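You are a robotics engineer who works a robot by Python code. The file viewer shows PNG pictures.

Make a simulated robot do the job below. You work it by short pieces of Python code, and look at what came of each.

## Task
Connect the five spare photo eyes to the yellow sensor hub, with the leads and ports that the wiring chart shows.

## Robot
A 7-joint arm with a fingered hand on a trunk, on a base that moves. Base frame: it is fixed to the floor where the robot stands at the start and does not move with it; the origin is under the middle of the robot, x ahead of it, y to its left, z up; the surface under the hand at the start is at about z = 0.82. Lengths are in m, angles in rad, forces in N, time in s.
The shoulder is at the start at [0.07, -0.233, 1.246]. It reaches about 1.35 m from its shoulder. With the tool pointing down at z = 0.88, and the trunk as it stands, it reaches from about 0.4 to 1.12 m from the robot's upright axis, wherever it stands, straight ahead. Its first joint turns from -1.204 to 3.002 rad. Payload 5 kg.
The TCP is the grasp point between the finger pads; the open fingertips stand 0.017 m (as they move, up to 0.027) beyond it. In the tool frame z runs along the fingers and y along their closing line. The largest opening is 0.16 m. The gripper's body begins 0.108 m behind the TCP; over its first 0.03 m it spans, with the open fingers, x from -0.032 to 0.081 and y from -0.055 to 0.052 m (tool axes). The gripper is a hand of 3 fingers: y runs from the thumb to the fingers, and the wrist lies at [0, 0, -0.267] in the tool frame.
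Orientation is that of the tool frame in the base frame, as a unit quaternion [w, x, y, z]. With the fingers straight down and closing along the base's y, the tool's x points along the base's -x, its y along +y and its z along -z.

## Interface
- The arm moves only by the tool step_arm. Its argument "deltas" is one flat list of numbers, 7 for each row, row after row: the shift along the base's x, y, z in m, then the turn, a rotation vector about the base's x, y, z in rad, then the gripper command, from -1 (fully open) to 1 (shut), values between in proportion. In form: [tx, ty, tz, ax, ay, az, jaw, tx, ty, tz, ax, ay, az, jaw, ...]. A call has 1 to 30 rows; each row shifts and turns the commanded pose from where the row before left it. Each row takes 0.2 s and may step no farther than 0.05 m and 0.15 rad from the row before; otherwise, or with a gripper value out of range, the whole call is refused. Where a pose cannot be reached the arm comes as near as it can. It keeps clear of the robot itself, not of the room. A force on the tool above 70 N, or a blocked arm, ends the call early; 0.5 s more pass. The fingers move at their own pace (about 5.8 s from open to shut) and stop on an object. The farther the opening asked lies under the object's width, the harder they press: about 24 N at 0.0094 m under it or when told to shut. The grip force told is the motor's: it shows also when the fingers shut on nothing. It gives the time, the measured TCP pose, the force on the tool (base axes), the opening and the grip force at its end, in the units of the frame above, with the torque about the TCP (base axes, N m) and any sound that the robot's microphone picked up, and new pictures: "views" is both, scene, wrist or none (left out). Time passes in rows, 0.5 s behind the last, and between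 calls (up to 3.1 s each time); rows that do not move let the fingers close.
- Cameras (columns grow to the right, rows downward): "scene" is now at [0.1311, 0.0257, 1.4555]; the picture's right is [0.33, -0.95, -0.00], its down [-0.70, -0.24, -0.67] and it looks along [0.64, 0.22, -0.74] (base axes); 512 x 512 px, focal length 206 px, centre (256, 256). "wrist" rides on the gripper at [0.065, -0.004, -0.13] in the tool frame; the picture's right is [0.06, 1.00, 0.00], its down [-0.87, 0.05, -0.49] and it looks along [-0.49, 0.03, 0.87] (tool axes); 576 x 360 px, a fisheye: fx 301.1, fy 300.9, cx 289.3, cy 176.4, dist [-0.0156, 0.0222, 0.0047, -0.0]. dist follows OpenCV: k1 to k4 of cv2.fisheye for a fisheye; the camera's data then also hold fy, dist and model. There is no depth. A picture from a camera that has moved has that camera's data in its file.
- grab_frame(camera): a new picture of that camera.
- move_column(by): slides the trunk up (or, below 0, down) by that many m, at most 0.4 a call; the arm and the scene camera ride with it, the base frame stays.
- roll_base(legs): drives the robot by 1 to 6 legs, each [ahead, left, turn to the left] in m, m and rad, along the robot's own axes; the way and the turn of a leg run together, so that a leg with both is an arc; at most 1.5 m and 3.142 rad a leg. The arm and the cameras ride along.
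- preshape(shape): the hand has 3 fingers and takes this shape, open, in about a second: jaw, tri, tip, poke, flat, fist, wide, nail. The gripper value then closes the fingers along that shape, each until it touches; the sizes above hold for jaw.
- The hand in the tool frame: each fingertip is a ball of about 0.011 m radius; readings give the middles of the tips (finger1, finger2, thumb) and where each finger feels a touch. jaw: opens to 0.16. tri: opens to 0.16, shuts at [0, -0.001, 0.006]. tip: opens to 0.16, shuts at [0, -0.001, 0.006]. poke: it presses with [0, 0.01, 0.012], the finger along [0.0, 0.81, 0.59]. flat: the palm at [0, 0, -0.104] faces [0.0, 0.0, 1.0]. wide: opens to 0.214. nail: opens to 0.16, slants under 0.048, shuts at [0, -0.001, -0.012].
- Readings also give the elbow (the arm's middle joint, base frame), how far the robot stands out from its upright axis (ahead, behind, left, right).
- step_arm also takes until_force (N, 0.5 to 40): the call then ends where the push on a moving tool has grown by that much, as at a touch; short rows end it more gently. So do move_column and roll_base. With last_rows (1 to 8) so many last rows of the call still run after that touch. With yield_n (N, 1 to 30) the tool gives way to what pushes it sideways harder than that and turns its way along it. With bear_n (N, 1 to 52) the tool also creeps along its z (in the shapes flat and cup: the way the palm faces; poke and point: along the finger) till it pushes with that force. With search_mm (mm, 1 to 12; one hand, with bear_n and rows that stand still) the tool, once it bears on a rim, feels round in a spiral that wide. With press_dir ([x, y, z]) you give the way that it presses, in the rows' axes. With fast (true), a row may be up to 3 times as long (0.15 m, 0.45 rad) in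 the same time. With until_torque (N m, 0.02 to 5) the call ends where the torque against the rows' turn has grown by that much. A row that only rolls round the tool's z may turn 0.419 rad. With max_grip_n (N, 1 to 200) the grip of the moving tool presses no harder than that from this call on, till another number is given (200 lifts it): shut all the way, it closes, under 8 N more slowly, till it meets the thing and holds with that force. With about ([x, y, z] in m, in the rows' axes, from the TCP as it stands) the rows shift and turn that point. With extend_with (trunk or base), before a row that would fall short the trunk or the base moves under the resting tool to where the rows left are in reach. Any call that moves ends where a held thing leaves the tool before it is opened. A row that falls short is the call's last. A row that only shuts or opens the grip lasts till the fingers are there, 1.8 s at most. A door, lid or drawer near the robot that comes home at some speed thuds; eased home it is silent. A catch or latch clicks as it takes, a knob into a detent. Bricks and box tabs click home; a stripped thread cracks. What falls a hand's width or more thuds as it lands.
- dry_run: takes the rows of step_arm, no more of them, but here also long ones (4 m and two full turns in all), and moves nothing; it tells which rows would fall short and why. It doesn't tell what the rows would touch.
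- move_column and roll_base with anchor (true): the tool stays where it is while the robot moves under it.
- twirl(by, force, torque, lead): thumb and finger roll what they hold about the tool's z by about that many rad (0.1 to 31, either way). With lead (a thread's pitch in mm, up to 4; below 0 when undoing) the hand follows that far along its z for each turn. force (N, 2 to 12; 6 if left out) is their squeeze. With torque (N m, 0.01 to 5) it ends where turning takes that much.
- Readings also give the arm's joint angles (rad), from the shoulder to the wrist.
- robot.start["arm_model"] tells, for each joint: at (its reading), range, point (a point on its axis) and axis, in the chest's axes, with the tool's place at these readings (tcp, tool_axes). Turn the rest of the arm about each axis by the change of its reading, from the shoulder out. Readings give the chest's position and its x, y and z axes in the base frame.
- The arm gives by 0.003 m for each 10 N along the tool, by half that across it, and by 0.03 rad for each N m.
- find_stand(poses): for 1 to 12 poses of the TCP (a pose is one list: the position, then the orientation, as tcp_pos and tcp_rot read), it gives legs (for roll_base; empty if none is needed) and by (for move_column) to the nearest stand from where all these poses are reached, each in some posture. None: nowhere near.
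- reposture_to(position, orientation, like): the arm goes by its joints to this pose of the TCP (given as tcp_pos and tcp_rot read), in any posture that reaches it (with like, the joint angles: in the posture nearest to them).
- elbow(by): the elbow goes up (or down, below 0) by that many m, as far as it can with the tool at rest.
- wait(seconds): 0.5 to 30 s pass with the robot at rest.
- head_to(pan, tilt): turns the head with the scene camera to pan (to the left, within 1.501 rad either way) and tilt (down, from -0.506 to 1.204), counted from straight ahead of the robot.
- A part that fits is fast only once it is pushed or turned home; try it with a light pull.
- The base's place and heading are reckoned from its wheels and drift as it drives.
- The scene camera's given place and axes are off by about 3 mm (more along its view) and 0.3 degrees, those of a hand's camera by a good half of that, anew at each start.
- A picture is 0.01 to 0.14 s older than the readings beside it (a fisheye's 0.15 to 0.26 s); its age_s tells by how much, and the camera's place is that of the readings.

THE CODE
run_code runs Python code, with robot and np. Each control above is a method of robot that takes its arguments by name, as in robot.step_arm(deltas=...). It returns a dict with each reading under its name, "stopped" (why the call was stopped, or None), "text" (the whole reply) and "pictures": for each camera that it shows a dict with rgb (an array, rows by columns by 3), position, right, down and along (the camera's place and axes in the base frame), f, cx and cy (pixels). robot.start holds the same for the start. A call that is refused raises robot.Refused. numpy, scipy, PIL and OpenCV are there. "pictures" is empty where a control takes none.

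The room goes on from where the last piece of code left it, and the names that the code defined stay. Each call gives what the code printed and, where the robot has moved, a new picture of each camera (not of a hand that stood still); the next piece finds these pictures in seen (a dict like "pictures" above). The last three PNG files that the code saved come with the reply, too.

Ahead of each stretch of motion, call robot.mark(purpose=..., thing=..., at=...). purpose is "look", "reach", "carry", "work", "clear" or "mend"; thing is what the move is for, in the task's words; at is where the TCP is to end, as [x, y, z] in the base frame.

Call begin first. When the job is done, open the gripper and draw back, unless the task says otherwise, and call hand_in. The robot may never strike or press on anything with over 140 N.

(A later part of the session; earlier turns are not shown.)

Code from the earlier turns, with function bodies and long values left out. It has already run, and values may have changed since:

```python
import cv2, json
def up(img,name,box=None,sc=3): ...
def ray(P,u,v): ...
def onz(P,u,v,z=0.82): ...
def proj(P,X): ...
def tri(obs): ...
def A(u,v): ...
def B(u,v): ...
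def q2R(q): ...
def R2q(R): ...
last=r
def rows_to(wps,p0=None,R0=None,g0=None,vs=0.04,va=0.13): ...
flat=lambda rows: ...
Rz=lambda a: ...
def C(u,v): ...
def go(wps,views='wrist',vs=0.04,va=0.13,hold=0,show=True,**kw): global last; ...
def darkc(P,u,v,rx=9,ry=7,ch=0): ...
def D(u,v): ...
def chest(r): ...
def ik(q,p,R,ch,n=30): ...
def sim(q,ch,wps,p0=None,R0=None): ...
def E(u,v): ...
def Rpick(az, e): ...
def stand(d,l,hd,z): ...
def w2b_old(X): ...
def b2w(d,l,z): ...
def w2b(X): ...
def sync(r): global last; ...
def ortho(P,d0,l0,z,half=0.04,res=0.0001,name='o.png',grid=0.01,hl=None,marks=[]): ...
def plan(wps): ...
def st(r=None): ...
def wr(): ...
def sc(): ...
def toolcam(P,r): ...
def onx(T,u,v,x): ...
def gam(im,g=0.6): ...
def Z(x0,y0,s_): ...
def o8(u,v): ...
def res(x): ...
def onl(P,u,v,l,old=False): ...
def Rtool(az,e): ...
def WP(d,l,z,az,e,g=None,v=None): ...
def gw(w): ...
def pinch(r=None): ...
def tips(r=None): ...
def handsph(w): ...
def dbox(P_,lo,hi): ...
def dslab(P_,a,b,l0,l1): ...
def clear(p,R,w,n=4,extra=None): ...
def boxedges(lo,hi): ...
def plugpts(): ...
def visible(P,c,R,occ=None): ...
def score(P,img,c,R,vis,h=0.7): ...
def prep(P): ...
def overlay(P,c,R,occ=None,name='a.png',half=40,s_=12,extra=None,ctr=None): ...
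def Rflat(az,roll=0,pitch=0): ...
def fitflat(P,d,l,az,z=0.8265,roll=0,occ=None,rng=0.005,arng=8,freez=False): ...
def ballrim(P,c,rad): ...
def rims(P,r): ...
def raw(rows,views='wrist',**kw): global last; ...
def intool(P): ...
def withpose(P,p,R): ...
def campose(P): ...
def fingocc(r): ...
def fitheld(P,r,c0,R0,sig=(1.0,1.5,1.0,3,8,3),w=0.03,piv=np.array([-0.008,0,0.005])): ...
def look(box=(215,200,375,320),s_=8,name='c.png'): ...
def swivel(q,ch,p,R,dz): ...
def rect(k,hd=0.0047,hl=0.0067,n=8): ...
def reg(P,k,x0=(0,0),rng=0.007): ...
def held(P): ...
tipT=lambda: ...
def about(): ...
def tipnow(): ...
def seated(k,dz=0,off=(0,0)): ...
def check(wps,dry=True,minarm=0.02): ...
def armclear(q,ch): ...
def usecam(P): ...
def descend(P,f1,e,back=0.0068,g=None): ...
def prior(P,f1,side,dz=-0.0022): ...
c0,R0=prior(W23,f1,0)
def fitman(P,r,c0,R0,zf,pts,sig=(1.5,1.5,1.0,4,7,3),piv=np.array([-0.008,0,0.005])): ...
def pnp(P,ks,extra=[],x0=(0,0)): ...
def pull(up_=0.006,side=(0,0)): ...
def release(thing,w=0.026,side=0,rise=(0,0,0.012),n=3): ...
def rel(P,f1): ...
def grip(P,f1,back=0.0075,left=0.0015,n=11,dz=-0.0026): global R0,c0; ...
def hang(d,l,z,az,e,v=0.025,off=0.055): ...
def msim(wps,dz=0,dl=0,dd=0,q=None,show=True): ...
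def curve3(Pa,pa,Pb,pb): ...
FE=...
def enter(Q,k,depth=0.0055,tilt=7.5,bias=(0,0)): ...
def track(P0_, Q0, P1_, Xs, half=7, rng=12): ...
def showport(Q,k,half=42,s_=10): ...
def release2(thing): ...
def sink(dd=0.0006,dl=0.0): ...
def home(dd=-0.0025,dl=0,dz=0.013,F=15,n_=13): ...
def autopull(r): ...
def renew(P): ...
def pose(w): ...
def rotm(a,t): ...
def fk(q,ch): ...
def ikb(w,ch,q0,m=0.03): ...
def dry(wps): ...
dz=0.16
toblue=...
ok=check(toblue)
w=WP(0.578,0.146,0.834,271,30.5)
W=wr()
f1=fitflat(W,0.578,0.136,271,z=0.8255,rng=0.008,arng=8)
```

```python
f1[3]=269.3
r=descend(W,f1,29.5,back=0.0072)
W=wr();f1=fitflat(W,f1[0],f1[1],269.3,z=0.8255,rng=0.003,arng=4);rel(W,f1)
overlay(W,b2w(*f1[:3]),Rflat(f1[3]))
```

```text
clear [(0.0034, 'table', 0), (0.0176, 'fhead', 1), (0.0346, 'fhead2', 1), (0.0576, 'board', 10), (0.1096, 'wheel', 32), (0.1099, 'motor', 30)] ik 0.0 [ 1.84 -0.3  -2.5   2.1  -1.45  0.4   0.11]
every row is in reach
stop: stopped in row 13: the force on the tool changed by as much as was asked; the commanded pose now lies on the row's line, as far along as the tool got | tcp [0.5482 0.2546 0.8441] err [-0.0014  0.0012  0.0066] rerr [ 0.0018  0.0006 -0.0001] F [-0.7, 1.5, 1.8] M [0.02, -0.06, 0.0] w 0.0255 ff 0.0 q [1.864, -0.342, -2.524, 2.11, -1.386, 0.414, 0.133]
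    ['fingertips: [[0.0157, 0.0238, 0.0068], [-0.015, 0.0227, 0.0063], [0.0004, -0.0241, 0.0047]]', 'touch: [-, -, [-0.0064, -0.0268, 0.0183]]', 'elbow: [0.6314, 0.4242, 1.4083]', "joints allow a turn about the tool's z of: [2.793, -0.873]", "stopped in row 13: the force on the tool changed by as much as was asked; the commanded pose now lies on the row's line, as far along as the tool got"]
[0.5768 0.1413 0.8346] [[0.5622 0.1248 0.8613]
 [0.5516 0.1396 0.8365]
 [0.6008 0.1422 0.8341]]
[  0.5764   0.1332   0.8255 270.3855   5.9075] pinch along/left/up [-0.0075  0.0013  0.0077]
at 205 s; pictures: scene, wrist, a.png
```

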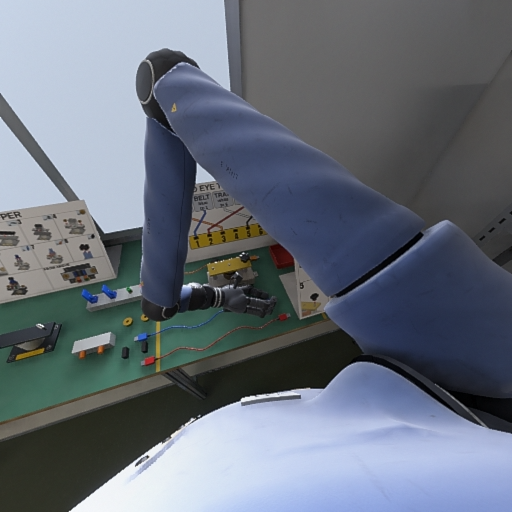

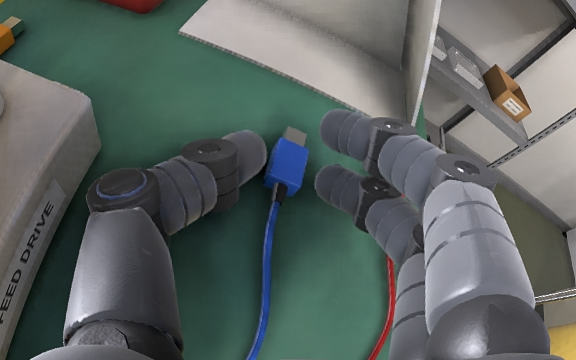

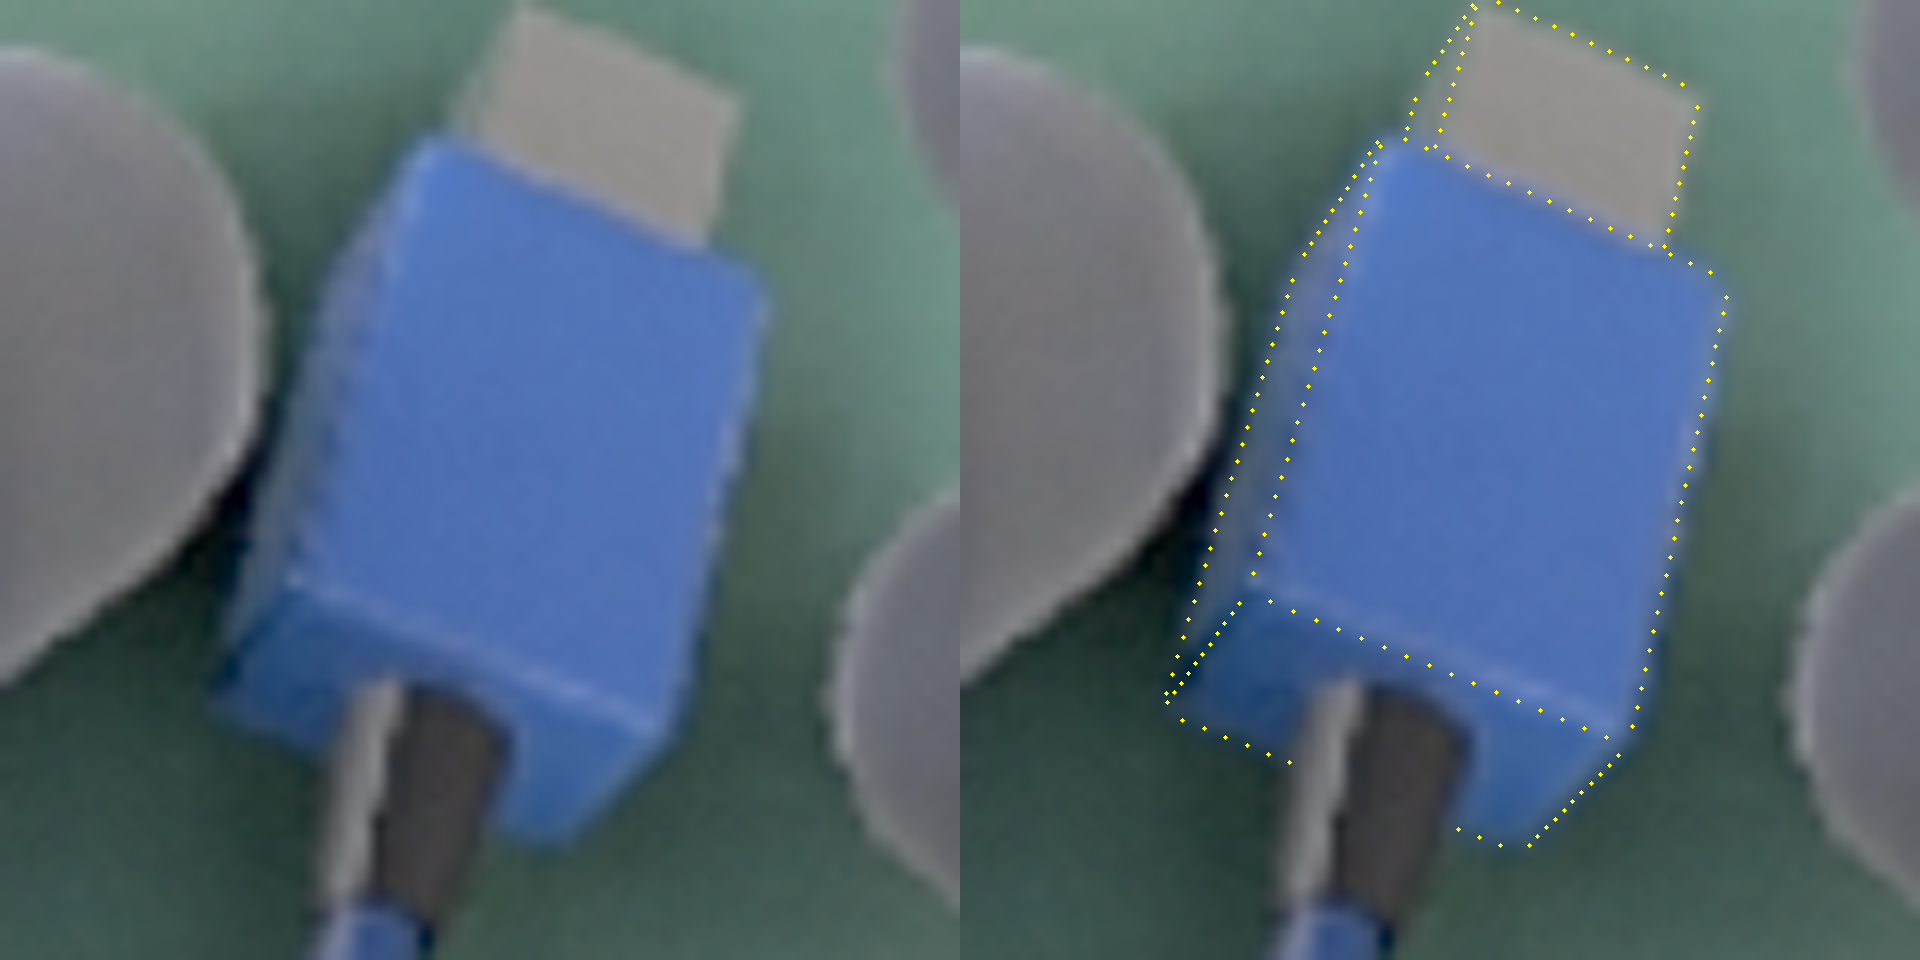

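```python
r=grip(W,f1,back=0.0072,left=0.001)
if r['touch'][1] is not None and r['touch'][2] is not None:
    robot.mark(purpose="carry",thing="blue lead to the BELT photo eye",at=list(WP(0.817,-0.2217,0.965,184,110)[0]))
    r=raw([[0,0,0.007,0,0,0,1]]*5)
    W=wr();hc,hR=fitheld(W,last,c0,R0);zf=overlay(intool(W),hc,hR,None,half=42,s_=10)
```

```text
[  0.5764   0.1332   0.8255 270.3855   5.9075] pinch along/left/up [-0.0075  0.0013  0.0077]
wrist_force: [0.8, 0.8, 3.7] | mean force: [0.08, 0.03, 1.24] | moment: [-0.01, 0.01, -0.01] | width: 0.0135 | finger_force: 9.1 | fingertips: [[0.0147, 0.0151, 0.0049], [-0.0153, 0.0182, 0.006], [-0.0004, -0.0163, 0.0035]] | touch: [-, [-0.0153, 0.0117, 0.0107], [-0.0041, -0.0066, 0.0048]] | joint angles: [1.857, -0.342, -2.527, 2.107, -1.386, 0.412, 0.134]
pinch [0.5761 0.1404 0.8312] Fb [0.9357 0.636  3.7   ]
[[0.5692 0.1276 0.8551]
 [0.555  0.1399 0.8315]
 [0.5926 0.1414 0.8332]]
wrist_force: [0.3, -0.2, 0.8] | moment: [0.03, 0.01, -0.03] | width: 0.013 | finger_force: 5.2 | fingertips: [[0.0153, 0.0129, 0.0047], [-0.0153, 0.0182, 0.006], [-0.0004, -0.0163, 0.0035]] | touch: [-, [-0.0121, 0.0096, 0.0061], [-0.0042, -0.0069, 0.0039]] | joint angles: [1.918, -0.323, -2.484, 2.152, -1.398, 0.44, 0.126]
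pinch [0.5754 0.14   0.8655] Fb [ 0.2572 -0.2527  0.8   ]
-4.927 [ 0.8 -0.  -0.2  0.8 -0.7 -1.5] tip [0.0022 0.0061 0.0366]
-4.873 [ 0.8 -0.  -0.2  1.2 -0.8 -1.5] tip [0.0023 0.0061 0.0366]
-4.867 [ 0.8 -0.  -0.1  0.7 -0.9 -1.4] tip [0.0023 0.0061 0.0366]
at 209 s; pictures: scene, wrist, a.png
```

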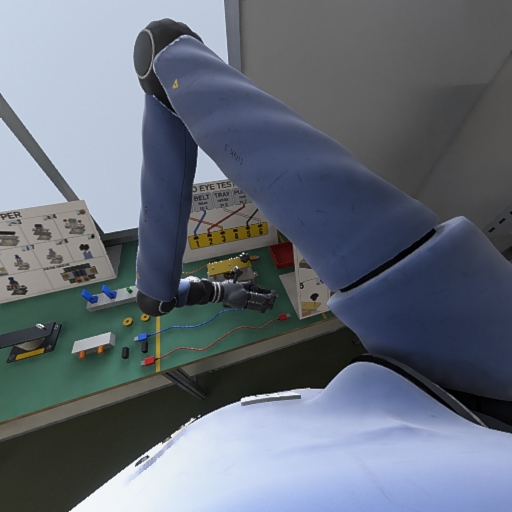

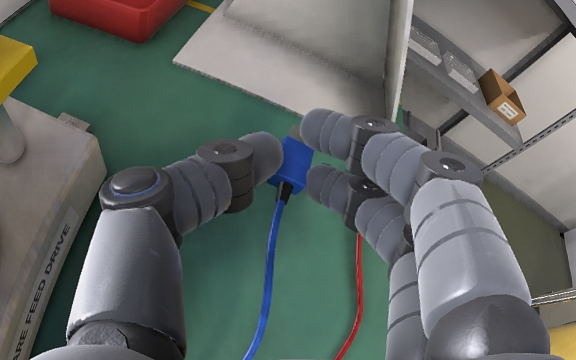

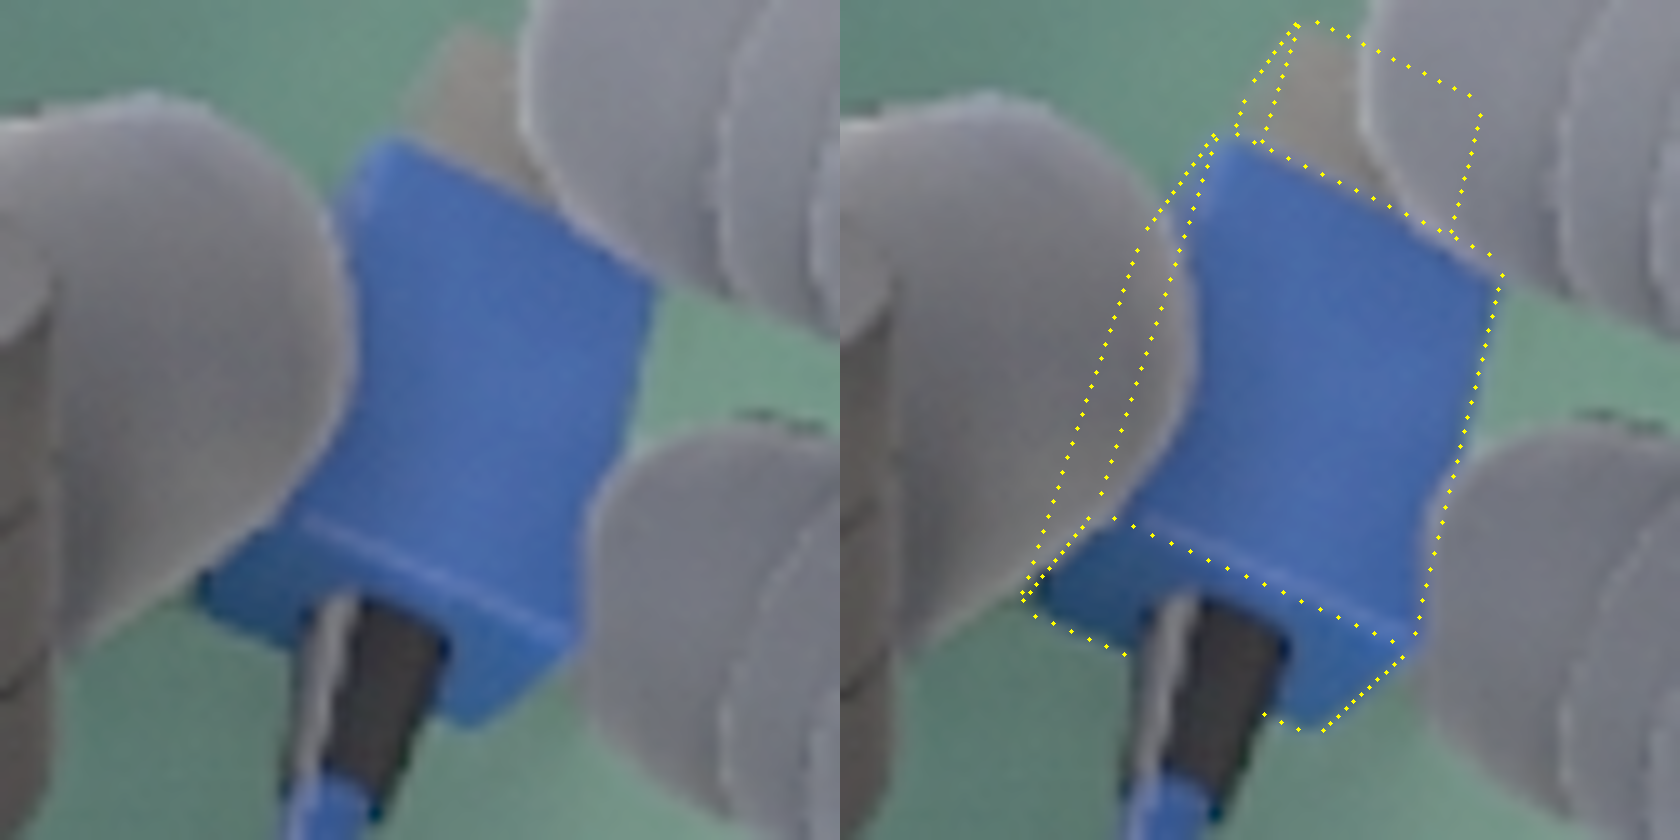

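```python
r=robot.move_column(by=0.16);sync(r);print(r['stopped'],r['finger_force'],r['touch'],pinch());st()
liftb=[WP(0.578,0.19,1.17,268,36,None,0.03),WP(0.585,0.24,1.29,264,48,None,0.025),WP(0.60,0.235,1.37,260,55,None,0.025)]
over=[WP(0.70,0.12,1.385,256,60,None,0.028),WP(0.80,-0.04,1.36,252,68,None,0.028),hang(0.90,-0.06,1.31,248,82,0.022,0.05),hang(0.97,-0.055,1.25,243,96,0.015,0.047)]
lay=[hang(0.978,-0.052,1.197,243,100,0.012,0.047),hang(0.978,-0.112,1.185,246,98,0.02,0.047),hang(0.978,-0.21,1.14,246,95,0.025,0.047),hang(0.97,-0.29,1.06,240,95,0.025,0.047)]
tob=[WP(0.87,-0.25,1.05,205,103,None,0.025),WP(0.82,-0.2225,1.01,186,109,None,0.02),WP(0.817,-0.2217,0.965,184,110,None,0.012)]
msim(liftb+over+lay+tob);print(check(liftb+over+lay+tob))
```

```text
None 5.0 [None, [-0.0123, 0.01, 0.0062], [-0.0035, -0.0064, 0.0037]] [0.5773 0.1414 1.0259]
bench tcp [0.5789 0.1423 1.0354] elbow [0.6873 0.2863 1.5981] chest z 1.4456
    [0.58 0.19 1.18] 0.0 [ 2.21 -0.22 -2.25  2.23 -1.42  0.63  0.02] [0.381 0.381 0.637]
    [0.59 0.24 1.3 ] 0.0 [ 2.43 -0.05 -2.08  2.21 -1.42  0.8  -0.09] [0.496 0.433 0.637]
    [0.6  0.23 1.38] 0.0 [ 2.55  0.08 -2.06  2.16 -1.45  0.89 -0.2 ] [0.509 0.41  0.634]
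    [0.7  0.12 1.39] 0.0 [ 2.57  0.25 -2.3   2.05 -1.46  0.77 -0.46] [0.509 0.305 0.579]
    [ 0.8  -0.05  1.37] 0.0 [ 2.54  0.46 -2.52  1.87 -1.42  0.61 -0.72] [0.509 0.207 0.464]
    [ 0.88 -0.11  1.32] 0.0 [ 2.45  0.63 -2.56  1.69 -1.27  0.58 -0.81] [0.506 0.144 0.363]
    [ 0.95 -0.11  1.25] 0.0 [ 2.32  0.73 -2.49  1.59 -1.08  0.56 -0.72] [0.479 0.104 0.296]
    [ 0.95 -0.1   1.2 ] 0.0 [ 2.24  0.78 -2.47  1.61 -0.99  0.5  -0.7 ] [0.434 0.105 0.266]
    [ 0.96 -0.16  1.19] 0.0 [ 2.24  0.79 -2.54  1.53 -1.    0.54 -0.86] [0.431 0.096 0.261]
    [ 0.96 -0.26  1.14] 0.0 [ 2.17  0.83 -2.56  1.4  -1.04  0.53 -1.03] [0.403 0.09  0.238]
    [ 0.94 -0.34  1.06] 0.0 [ 2.06  0.9  -2.56  1.31 -0.98  0.49 -1.04] [0.337 0.106 0.21 ]
    [ 0.86 -0.26  1.05] 0.0 [ 2.12  1.16 -2.42  1.74 -0.98  0.13 -0.28] [0.238 0.23  0.132]
    [ 0.81 -0.23  1.01] 0.0 [ 2.09  1.28 -2.42  1.96 -0.9  -0.16  0.1 ] [0.153 0.313 0.106]
    [ 0.81 -0.22  0.97] 0.0 [ 2.01  1.27 -2.44  1.95 -0.8  -0.22  0.12] [0.108 0.321 0.109]
clear [(0.0389, 'plugTRAY', 0), (0.0415, 'BELT', 10), (0.0464, 'board', 33), (0.0532, 'wall', 1), (0.0568, 'TRAY', 0), (0.06, 'GATE', 20)] ik 0.0 [ 2.01  1.27 -2.45  1.95 -0.8  -0.22  0.12]
every row is in reach
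True
at 211 s; pictures: scene, wrist
```

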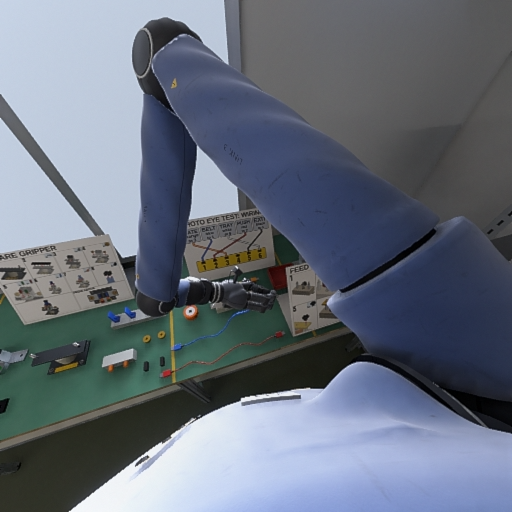

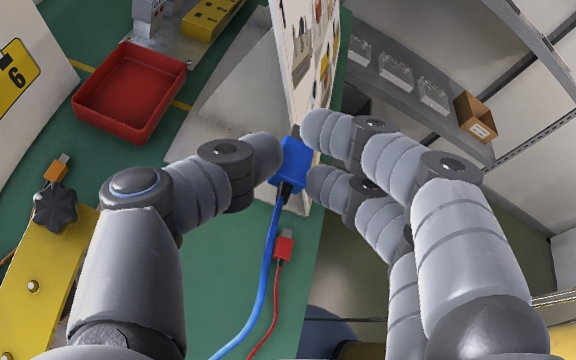

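```python
if check(liftb):
    r=go(liftb,va=0.08,max_grip_n=11)
S=look((130,150,330,400),5)
```

```text
clear [(0.074, 'board', 0), (0.1146, 'fhead2', 1), (0.1537, 'gus1', 10), (0.1916, 'fhead', 0), (0.2183, 'table', 20), (0.2208, 'motor', 1)] ik 0.0 [ 2.54  0.08 -2.06  2.16 -1.45  0.89 -0.2 ]
every row is in reach
stop: None | tcp [0.5539 0.3434 1.3785] err [ 0.0002 -0.0032 -0.0005] rerr [-0.      0.0035 -0.003 ] F [0.2, 0.2, -0.1] M [-0.01, -0.01, 0.0] w 0.01 ff 5.8 q [2.639, 0.028, -2.154, 2.18, -1.297, 0.929, -0.173]
    ['fingertips: [[0.0147, 0.0127, 0.005], [-0.0149, 0.0173, 0.0064], [-0.0002, -0.016, 0.0049]]', 'touch: [-, [-0.0121, 0.0104, 0.0052], [-0.0037, -0.0069, 0.0046]]', 'elbow: [0.451, 0.1923, 1.9286]', "joints allow a turn about the tool's z of: [3.142, -2.793]"]
at 216 s; pictures: scene, wrist, c.png
```

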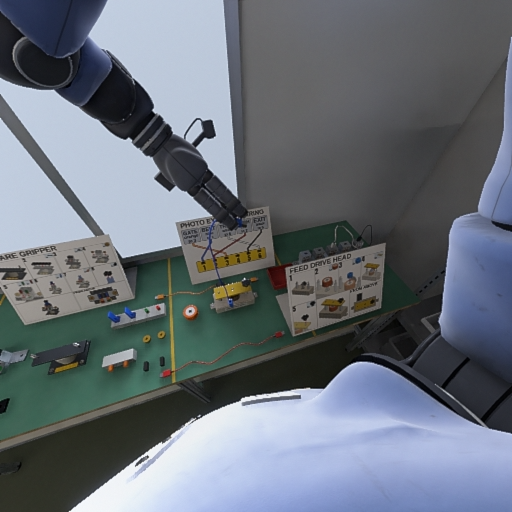

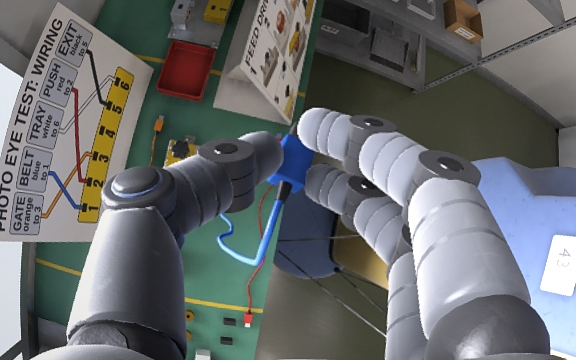

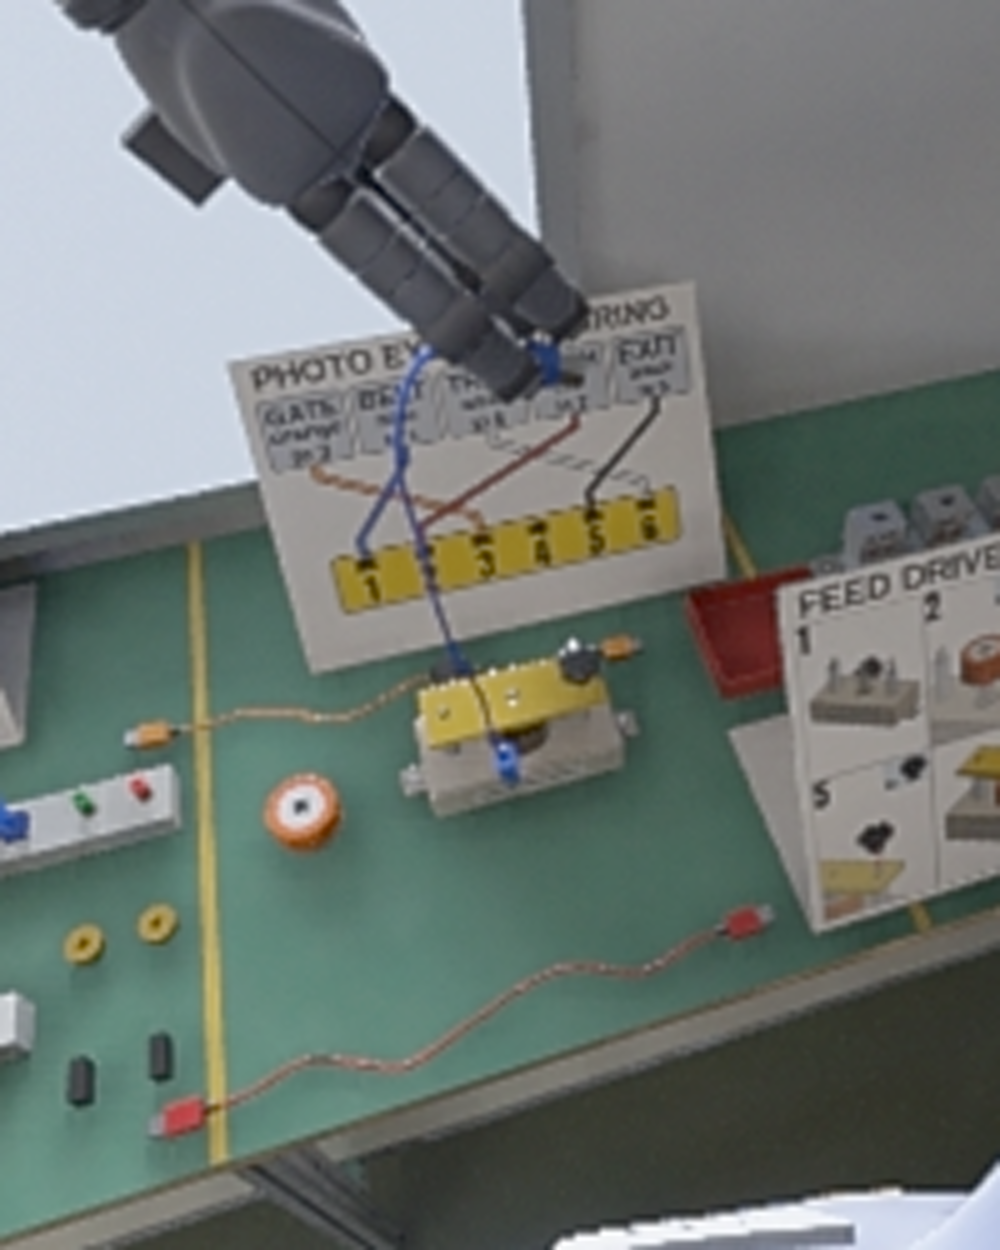

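```python
W=wr();hc1,hR1=hc,hR;hc,hR=fitheld(W,last,c0,R0);zf=overlay(intool(W),hc,hR,None,half=42,s_=10)
print(FE.keys());print({k:np.round(v,4).tolist() for k,v in FE.items()})
```

```text
-6.214 [ 1.3 -0.2  0.5  4.1 -1.2 -2.2] tip [0.0031 0.0068 0.0366]
-6.21 [ 1.3 -0.2  0.5  4.1 -1.2 -2.1] tip [0.0031 0.0067 0.0367]
-6.155 [ 1.3 -0.1  0.4  3.  -1.7 -2.3] tip [0.0033 0.0069 0.0366]
dict_keys(['rbl', 'rbr', 'ftl', 'ftr', 'rtr', 'rtl', 'ttl', 'tipe', 'right', 'rear', 'front', 'tipl', 'axis', 'rel', 'tbl', 'rearb'])
{'rbl': [[-0.013, 0.009, -0.006]], 'rbr': [[-0.013, -0.009, -0.006]], 'ftl': [[0.013, 0.009, 0.006]], 'ftr': [[0.013, -0.009, 0.006]], 'rtr': [[-0.013, -0.009, 0.006]], 'rtl': [[-0.013, 0.009, 0.006]], 'ttl': [[0.025, 0.006, 0.004]], 'tipe': [[0.025, 0.006, 0.004], [0.025, 0.006, -0.004]], 'right': [[-0.013, -0.009, 0.006], [0.013, -0.009, 0.006]], 'rear': [[-0.013, -0.009, 0.006], [-0.013, 0.009, 0.006]], 'front': [[0.013, -0.009, 0.006], [0.013, 0.009, 0.006]], 'tipl': [[0.013, 0.006, 0.004], [0.025, 0.006, 0.004]], 'axis': [[-0.013, 0.0, 0.0], [-0.023, 0.0, 0.0]], 'rel': [[-0.023, 0.0, 0.0]], 'tbl': [[0.025, 0.006, -0.004]], 'rearb': [[-0.013, 0.009, -0.006], [-0.013, -0.009, -0.006]]}
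at 219 s; pictures: a.png
```

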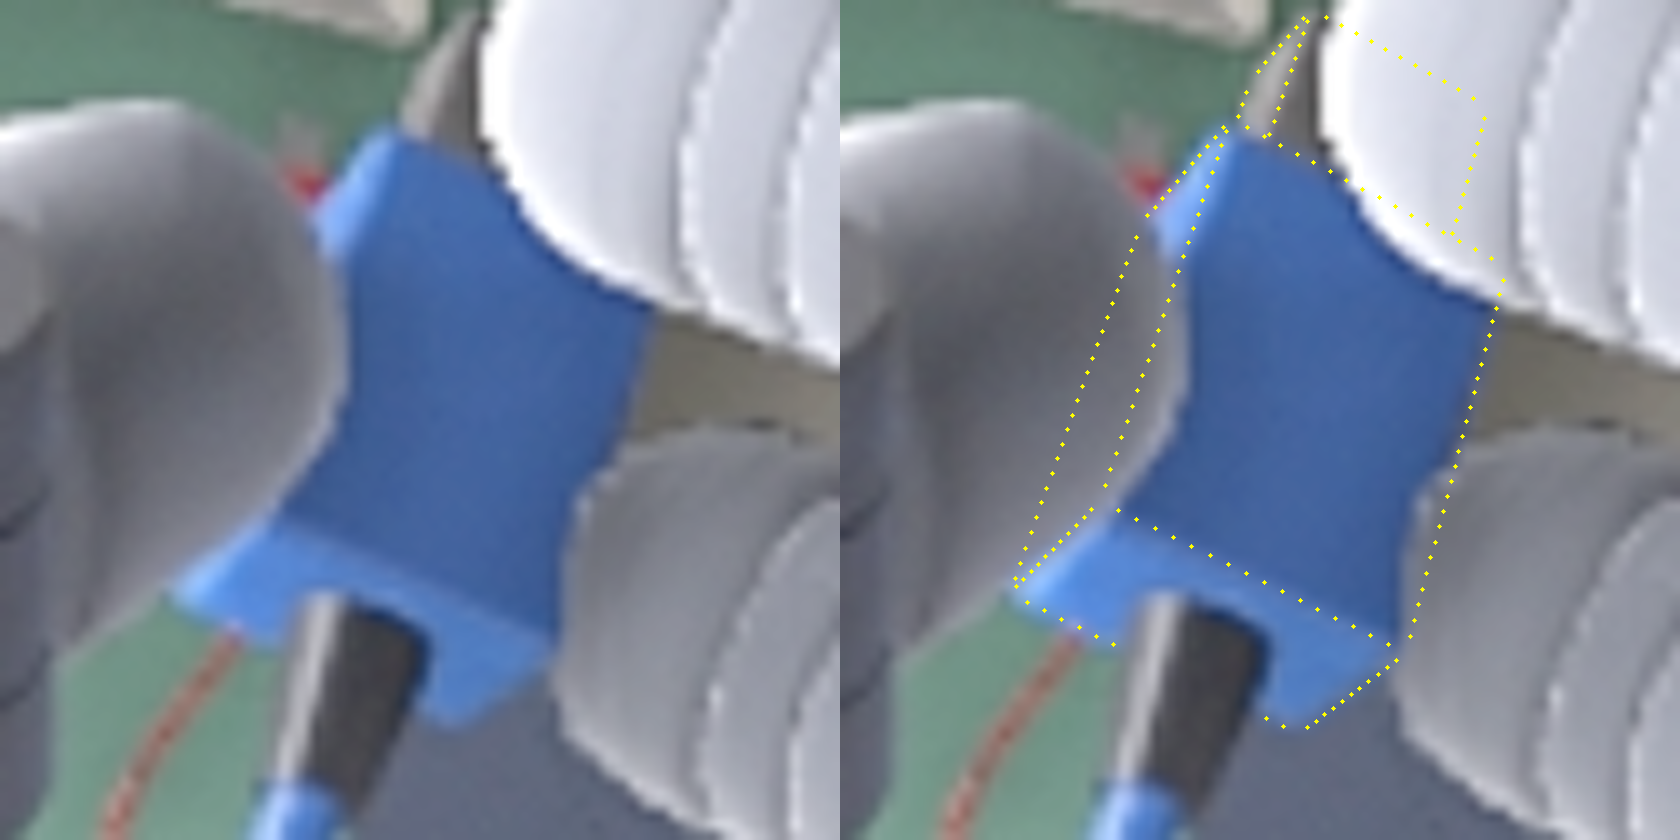

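```python
over=[WP(0.61,0.2,1.38,259,57,None,0.015),WP(0.635,0.10,1.39,257,60,None,0.026),WP(0.72,0.02,1.385,255,65,None,0.028),WP(0.80,-0.07,1.355,252,73,None,0.028),hang(0.90,-0.062,1.31,248,84,0.022,0.05),hang(0.955,-0.056,1.265,245,93,0.016,0.047),hang(0.976,-0.053,1.235,243,98,0.009,0.047)]
if check(over):
    r=go(over,va=0.08,hold=2)
S=look((230,130,390,290),7)
```

```text
clear [(0.0597, 'wall', 1), (0.1308, 'winframe', 1), (0.1622, 'chart', 20), (0.2852, 'rack', 42), (0.2858, 'board', 20), (0.3319, 'GATE', 10)] ik 0.0 [ 2.29  0.75 -2.48  1.59 -1.04  0.55 -0.71]
every row is in reach
stop: None | tcp [0.9617 0.0848 1.2396] err [0.0003 0.0012 0.0002] rerr [-0.0013 -0.0018 -0.0022] F [-0.9, 0.4, -0.1] M [0.0, 0.0, 0.02] w 0.0099 ff 6.5 q [2.206, 0.819, -2.279, 1.595, -1.201, 0.457, -0.757]
    ['mean force: [0.05, -0.25, -0.34]', 'fingertips: [[0.0159, 0.0105, 0.0047], [-0.0149, 0.0173, 0.0064], [-0.0004, -0.0164, 0.0044]]', 'touch: [-, [-0.012, 0.0101, 0.0061], [-0.0041, -0.0066, 0.005]]', 'elbow: [0.5806, -0.1961, 1.6706]', "joints allow a turn about the tool's z of: [3.84, -2.269]"]
at 227 s; pictures: scene, wrist, c.png
```

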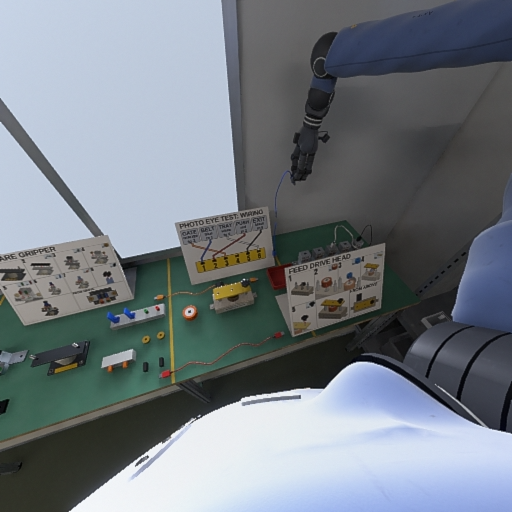

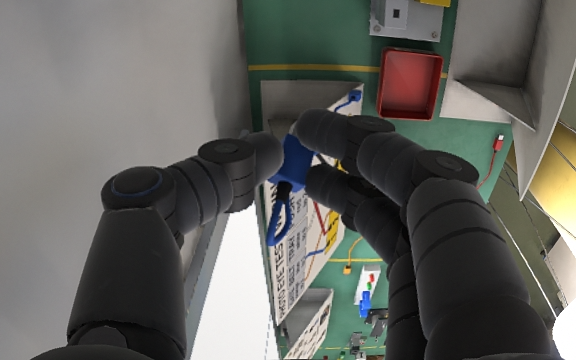

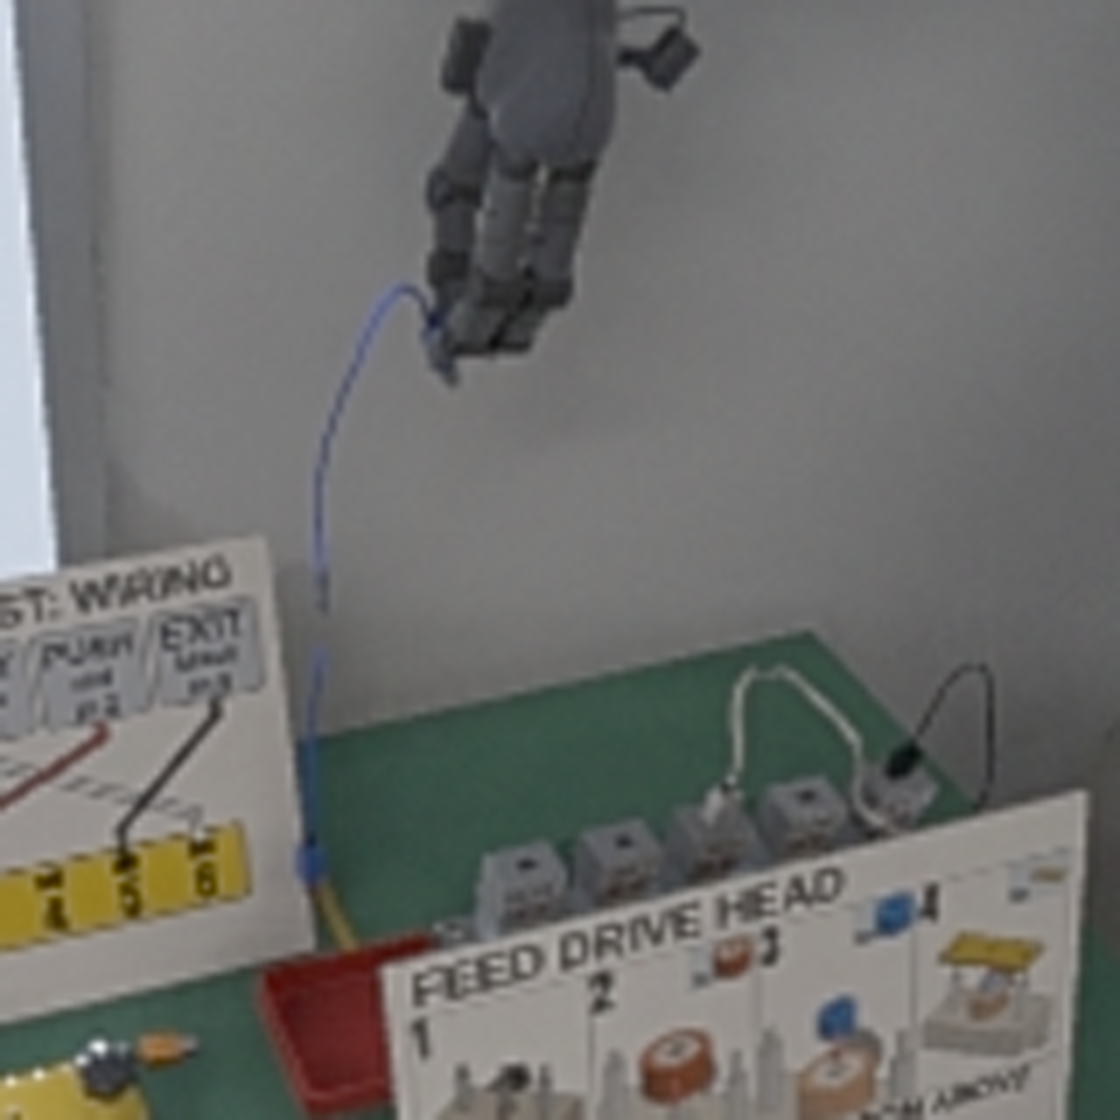

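```python
W=wr();up(gam(W['rgb']),'w.png',(230,0,470,260),4)
S=look((250,220,320,280),14)
```

```text
at 227 s; pictures: w.png, c.png
```

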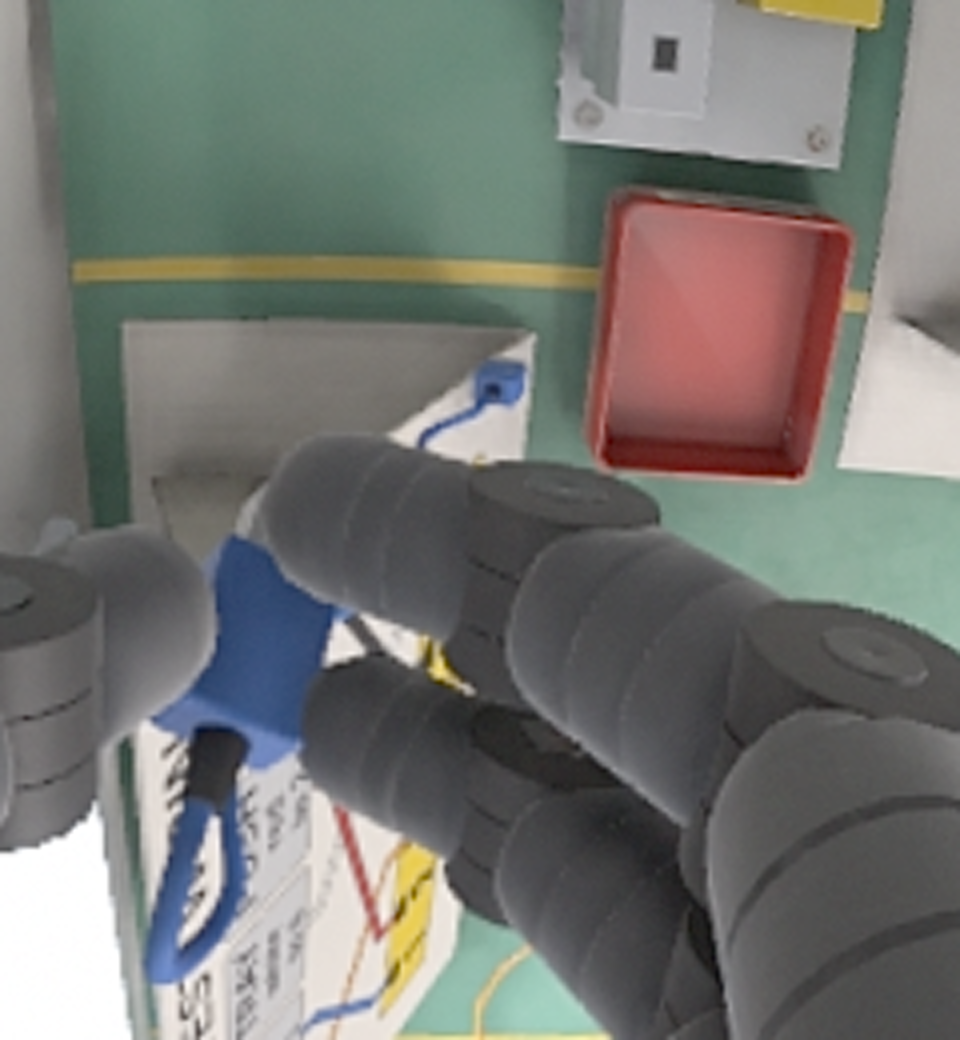

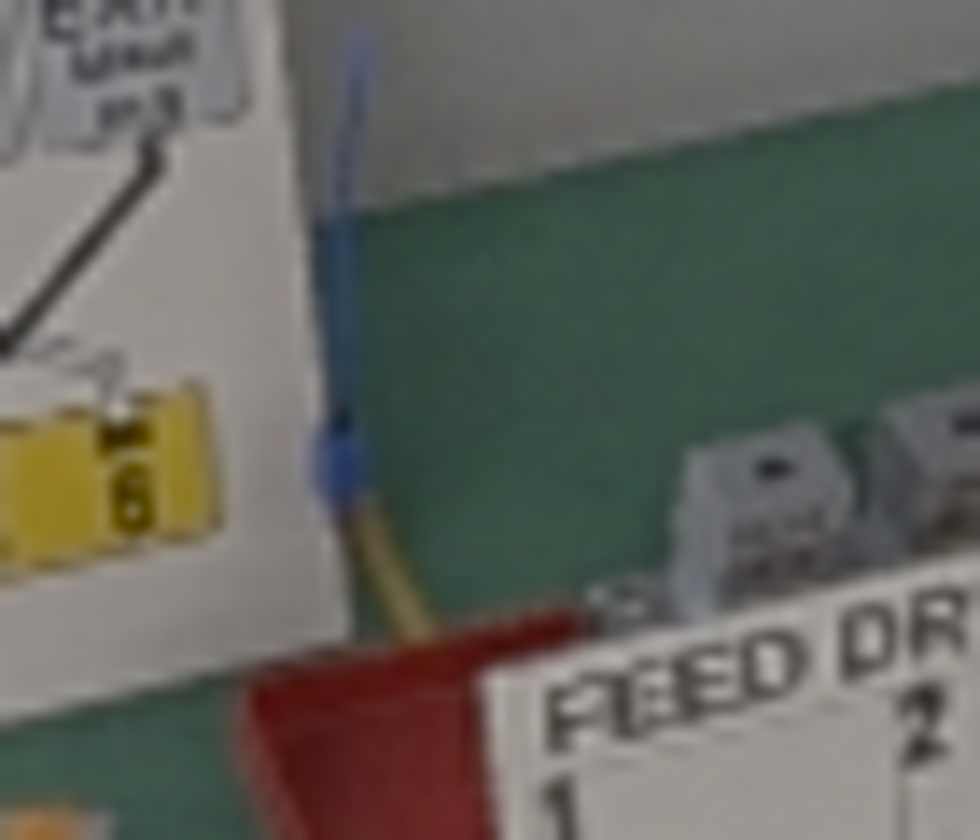

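```python
X=tri([(W,230+500/4,383/4),(S,250+340/14-0.5,220+468/14-0.5)]);print(w2b(X[0]),X[1],pinch())
fix=[hang(0.935,-0.075,1.25,245,96,0.012,0.047),hang(0.92,-0.105,1.255,245,96,0.009,0.047),hang(0.955,-0.095,1.245,244,97,0.007,0.047),hang(0.975,-0.08,1.235,243,98,0.005,0.047)]
if check(fix):
    robot.mark(purpose="mend",thing="blue lead's hanging plug, caught on the chart's edge",at=list(fix[-1][0]))
    r=go(fix,va=0.08,hold=2)
W=wr();up(gam(W['rgb']),'w.png',(200,0,440,260),4)
S=look((230,130,390,290),7)
```

```text
[ 0.8715 -0.      0.8917] [0.0028, 0.0028] [ 0.9552 -0.0938  1.2352]
clear [(0.0607, 'wall', 1), (0.1363, 'winframe', 1), (0.1691, 'chart', 20), (0.2124, 'rack', 42), (0.2732, 'board', 11), (0.3265, 'plugTRAY', 10)] ik 0.0 [ 2.21  0.83 -2.3   1.56 -1.21  0.47 -0.81]
every row is in reach
stop: None | tcp [0.9643 0.0578 1.2384] err [-0.0012  0.0009 -0.001 ] rerr [-0.0004  0.0051  0.0011] F [0.0, -0.1, -0.3] M [-0.02, 0.02, 0.02] w 0.0096 ff 6.4 q [2.217, 0.838, -2.304, 1.567, -1.215, 0.471, -0.813]
    ['mean force: [-0.14, -0.09, -0.58]', 'fingertips: [[0.0159, 0.0105, 0.0047], [-0.0149, 0.0173, 0.0064], [0.0003, -0.0159, 0.0057]]', 'touch: [-, [-0.0123, 0.0091, 0.0061], [-0.0041, -0.0077, 0.0048]]', 'elbow: [0.5739, -0.2058, 1.6621]', "joints allow a turn about the tool's z of: [3.84, -2.269]"]
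at 233 s; pictures: scene, wrist, w.png, c.png
```

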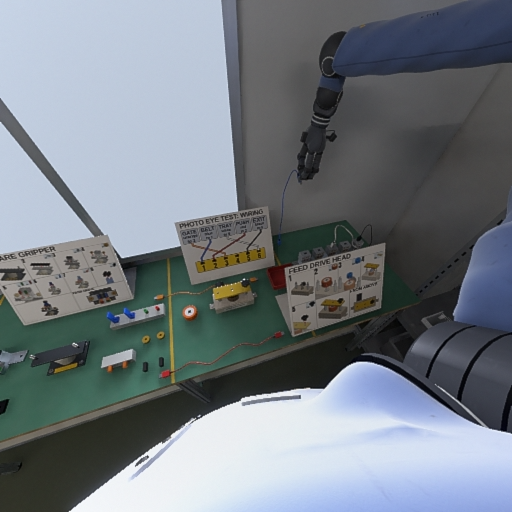

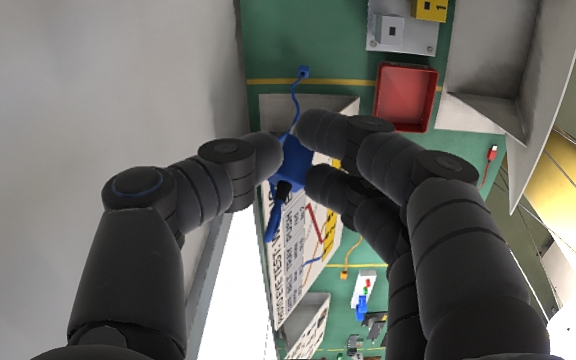

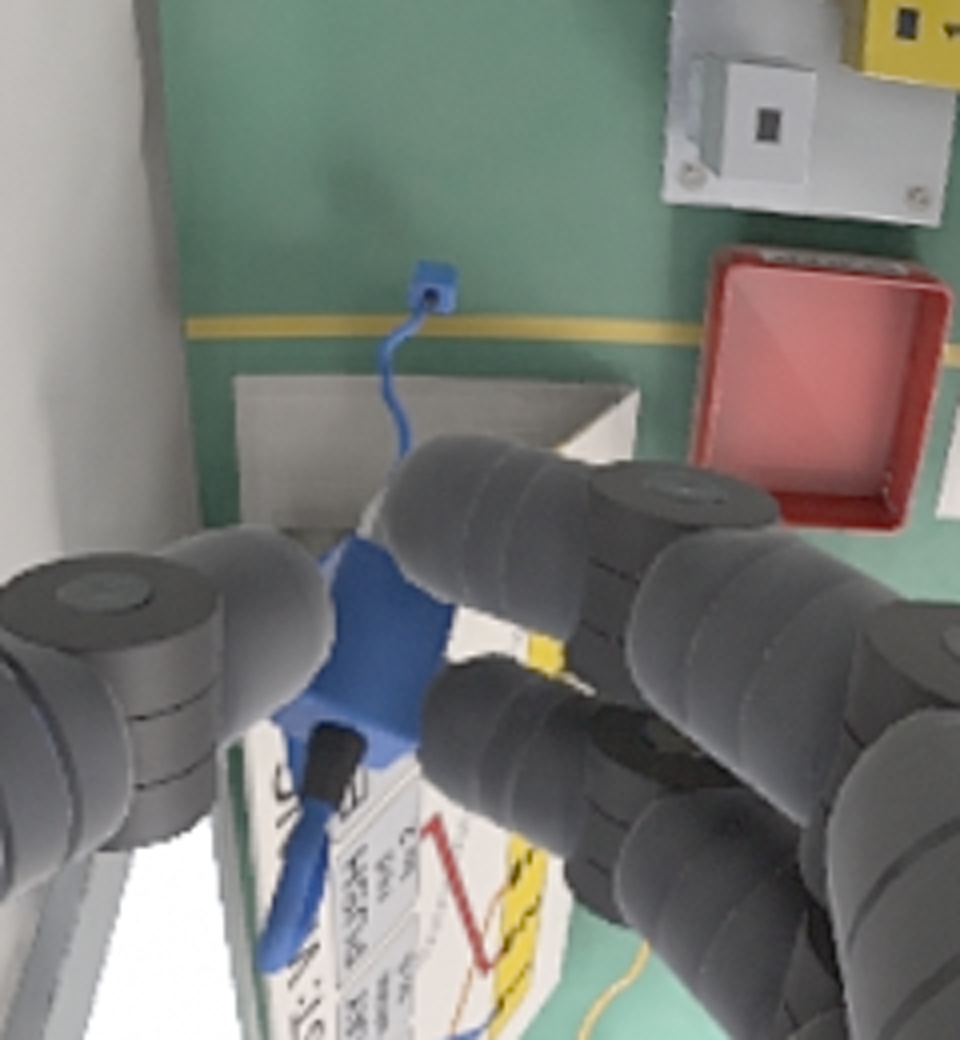

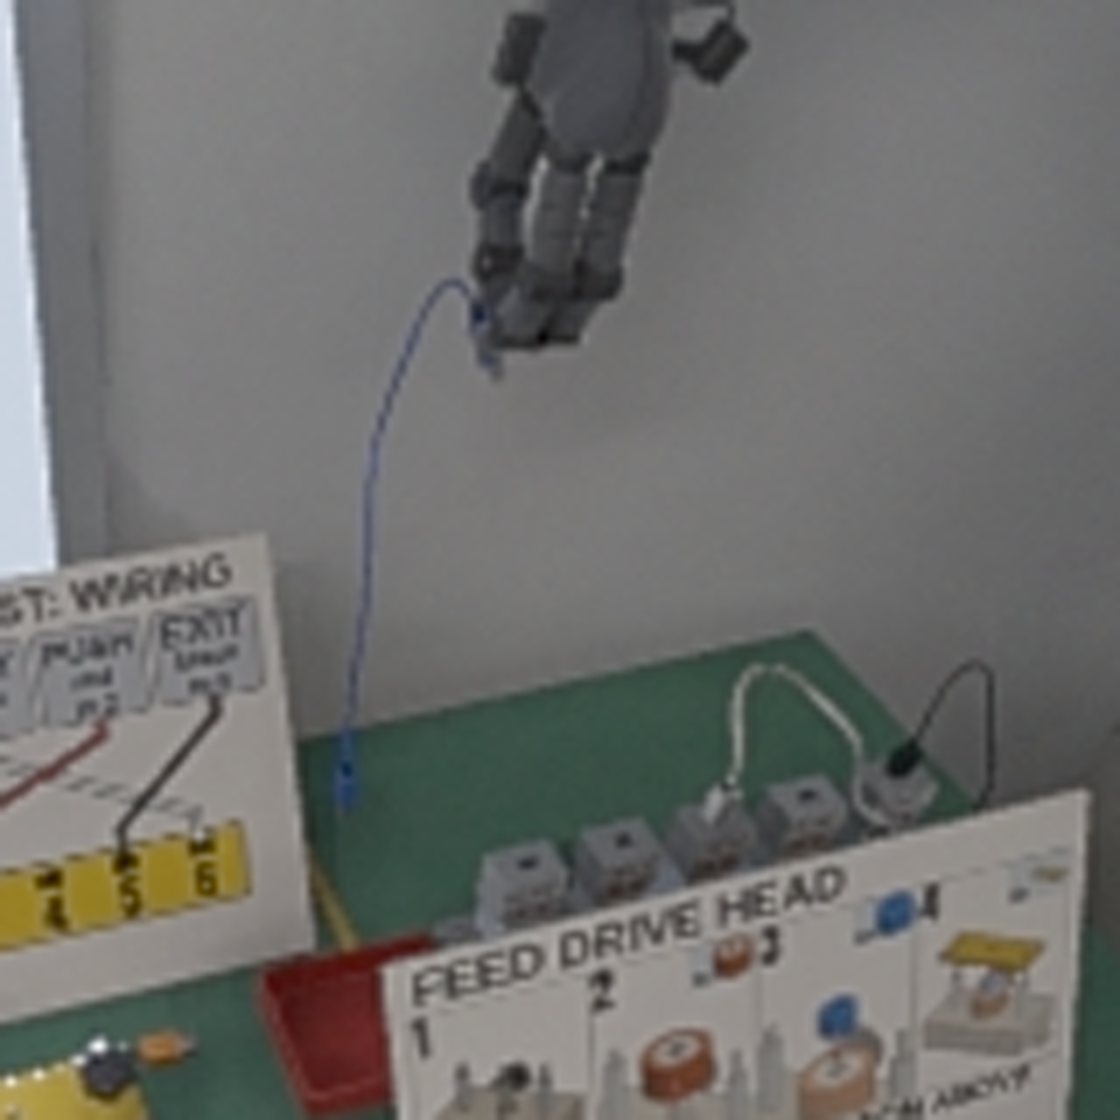

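```python
X=tri([(W,200+435/4-0.5,283/4-0.5),(S,230+346/7-0.5,130+788/7-0.5)]);print(w2b(X[0]),X[1],pinch())
def blob(P,box,col='blue'):
    x0,y0,x1,y1=box;im=P['rgb'][y0:y1,x0:x1].astype(float);R_c,G_c,B_c=im[...,0],im[...,1],im[...,2]
    m={'blue':B_c-np.maximum(R_c,G_c),'red':R_c-np.maximum(G_c,B_c),'orange':R_c-B_c}[col]
    m=cv2.GaussianBlur(np.clip(m,0,None),(0,0),2.5 if P['rgb'].shape[0]==360 else 1.3);j,i=np.unravel_index(m.argmax(),m.shape);return x0+i,y0+j
for i in range(4):
    W=wr();S=sc();a=blob(W,(270,40,340,100));b=blob(S,(274,225,295,260));X=tri([(W,*a),(S,*b)]);print(a,b,w2b(X[0]),X[1])
```

```text
[ 0.9456 -0.062   0.8747] [0.0071, 0.0071] [ 0.9526 -0.1208  1.234 ]
(np.int64(295), np.int64(71)) (np.int64(278), np.int64(240)) [ 0.9661 -0.0621  0.872 ] [0.0043, 0.0043]
(np.int64(295), np.int64(71)) (np.int64(278), np.int64(240)) [ 0.9661 -0.0621  0.872 ] [0.0043, 0.0043]
(np.int64(295), np.int64(71)) (np.int64(278), np.int64(240)) [ 0.9661 -0.0621  0.872 ] [0.0043, 0.0043]
(np.int64(295), np.int64(71)) (np.int64(278), np.int64(240)) [ 0.9661 -0.0621  0.872 ] [0.0043, 0.0043]
at 235 s; pictures: none, as the robot has not moved
```

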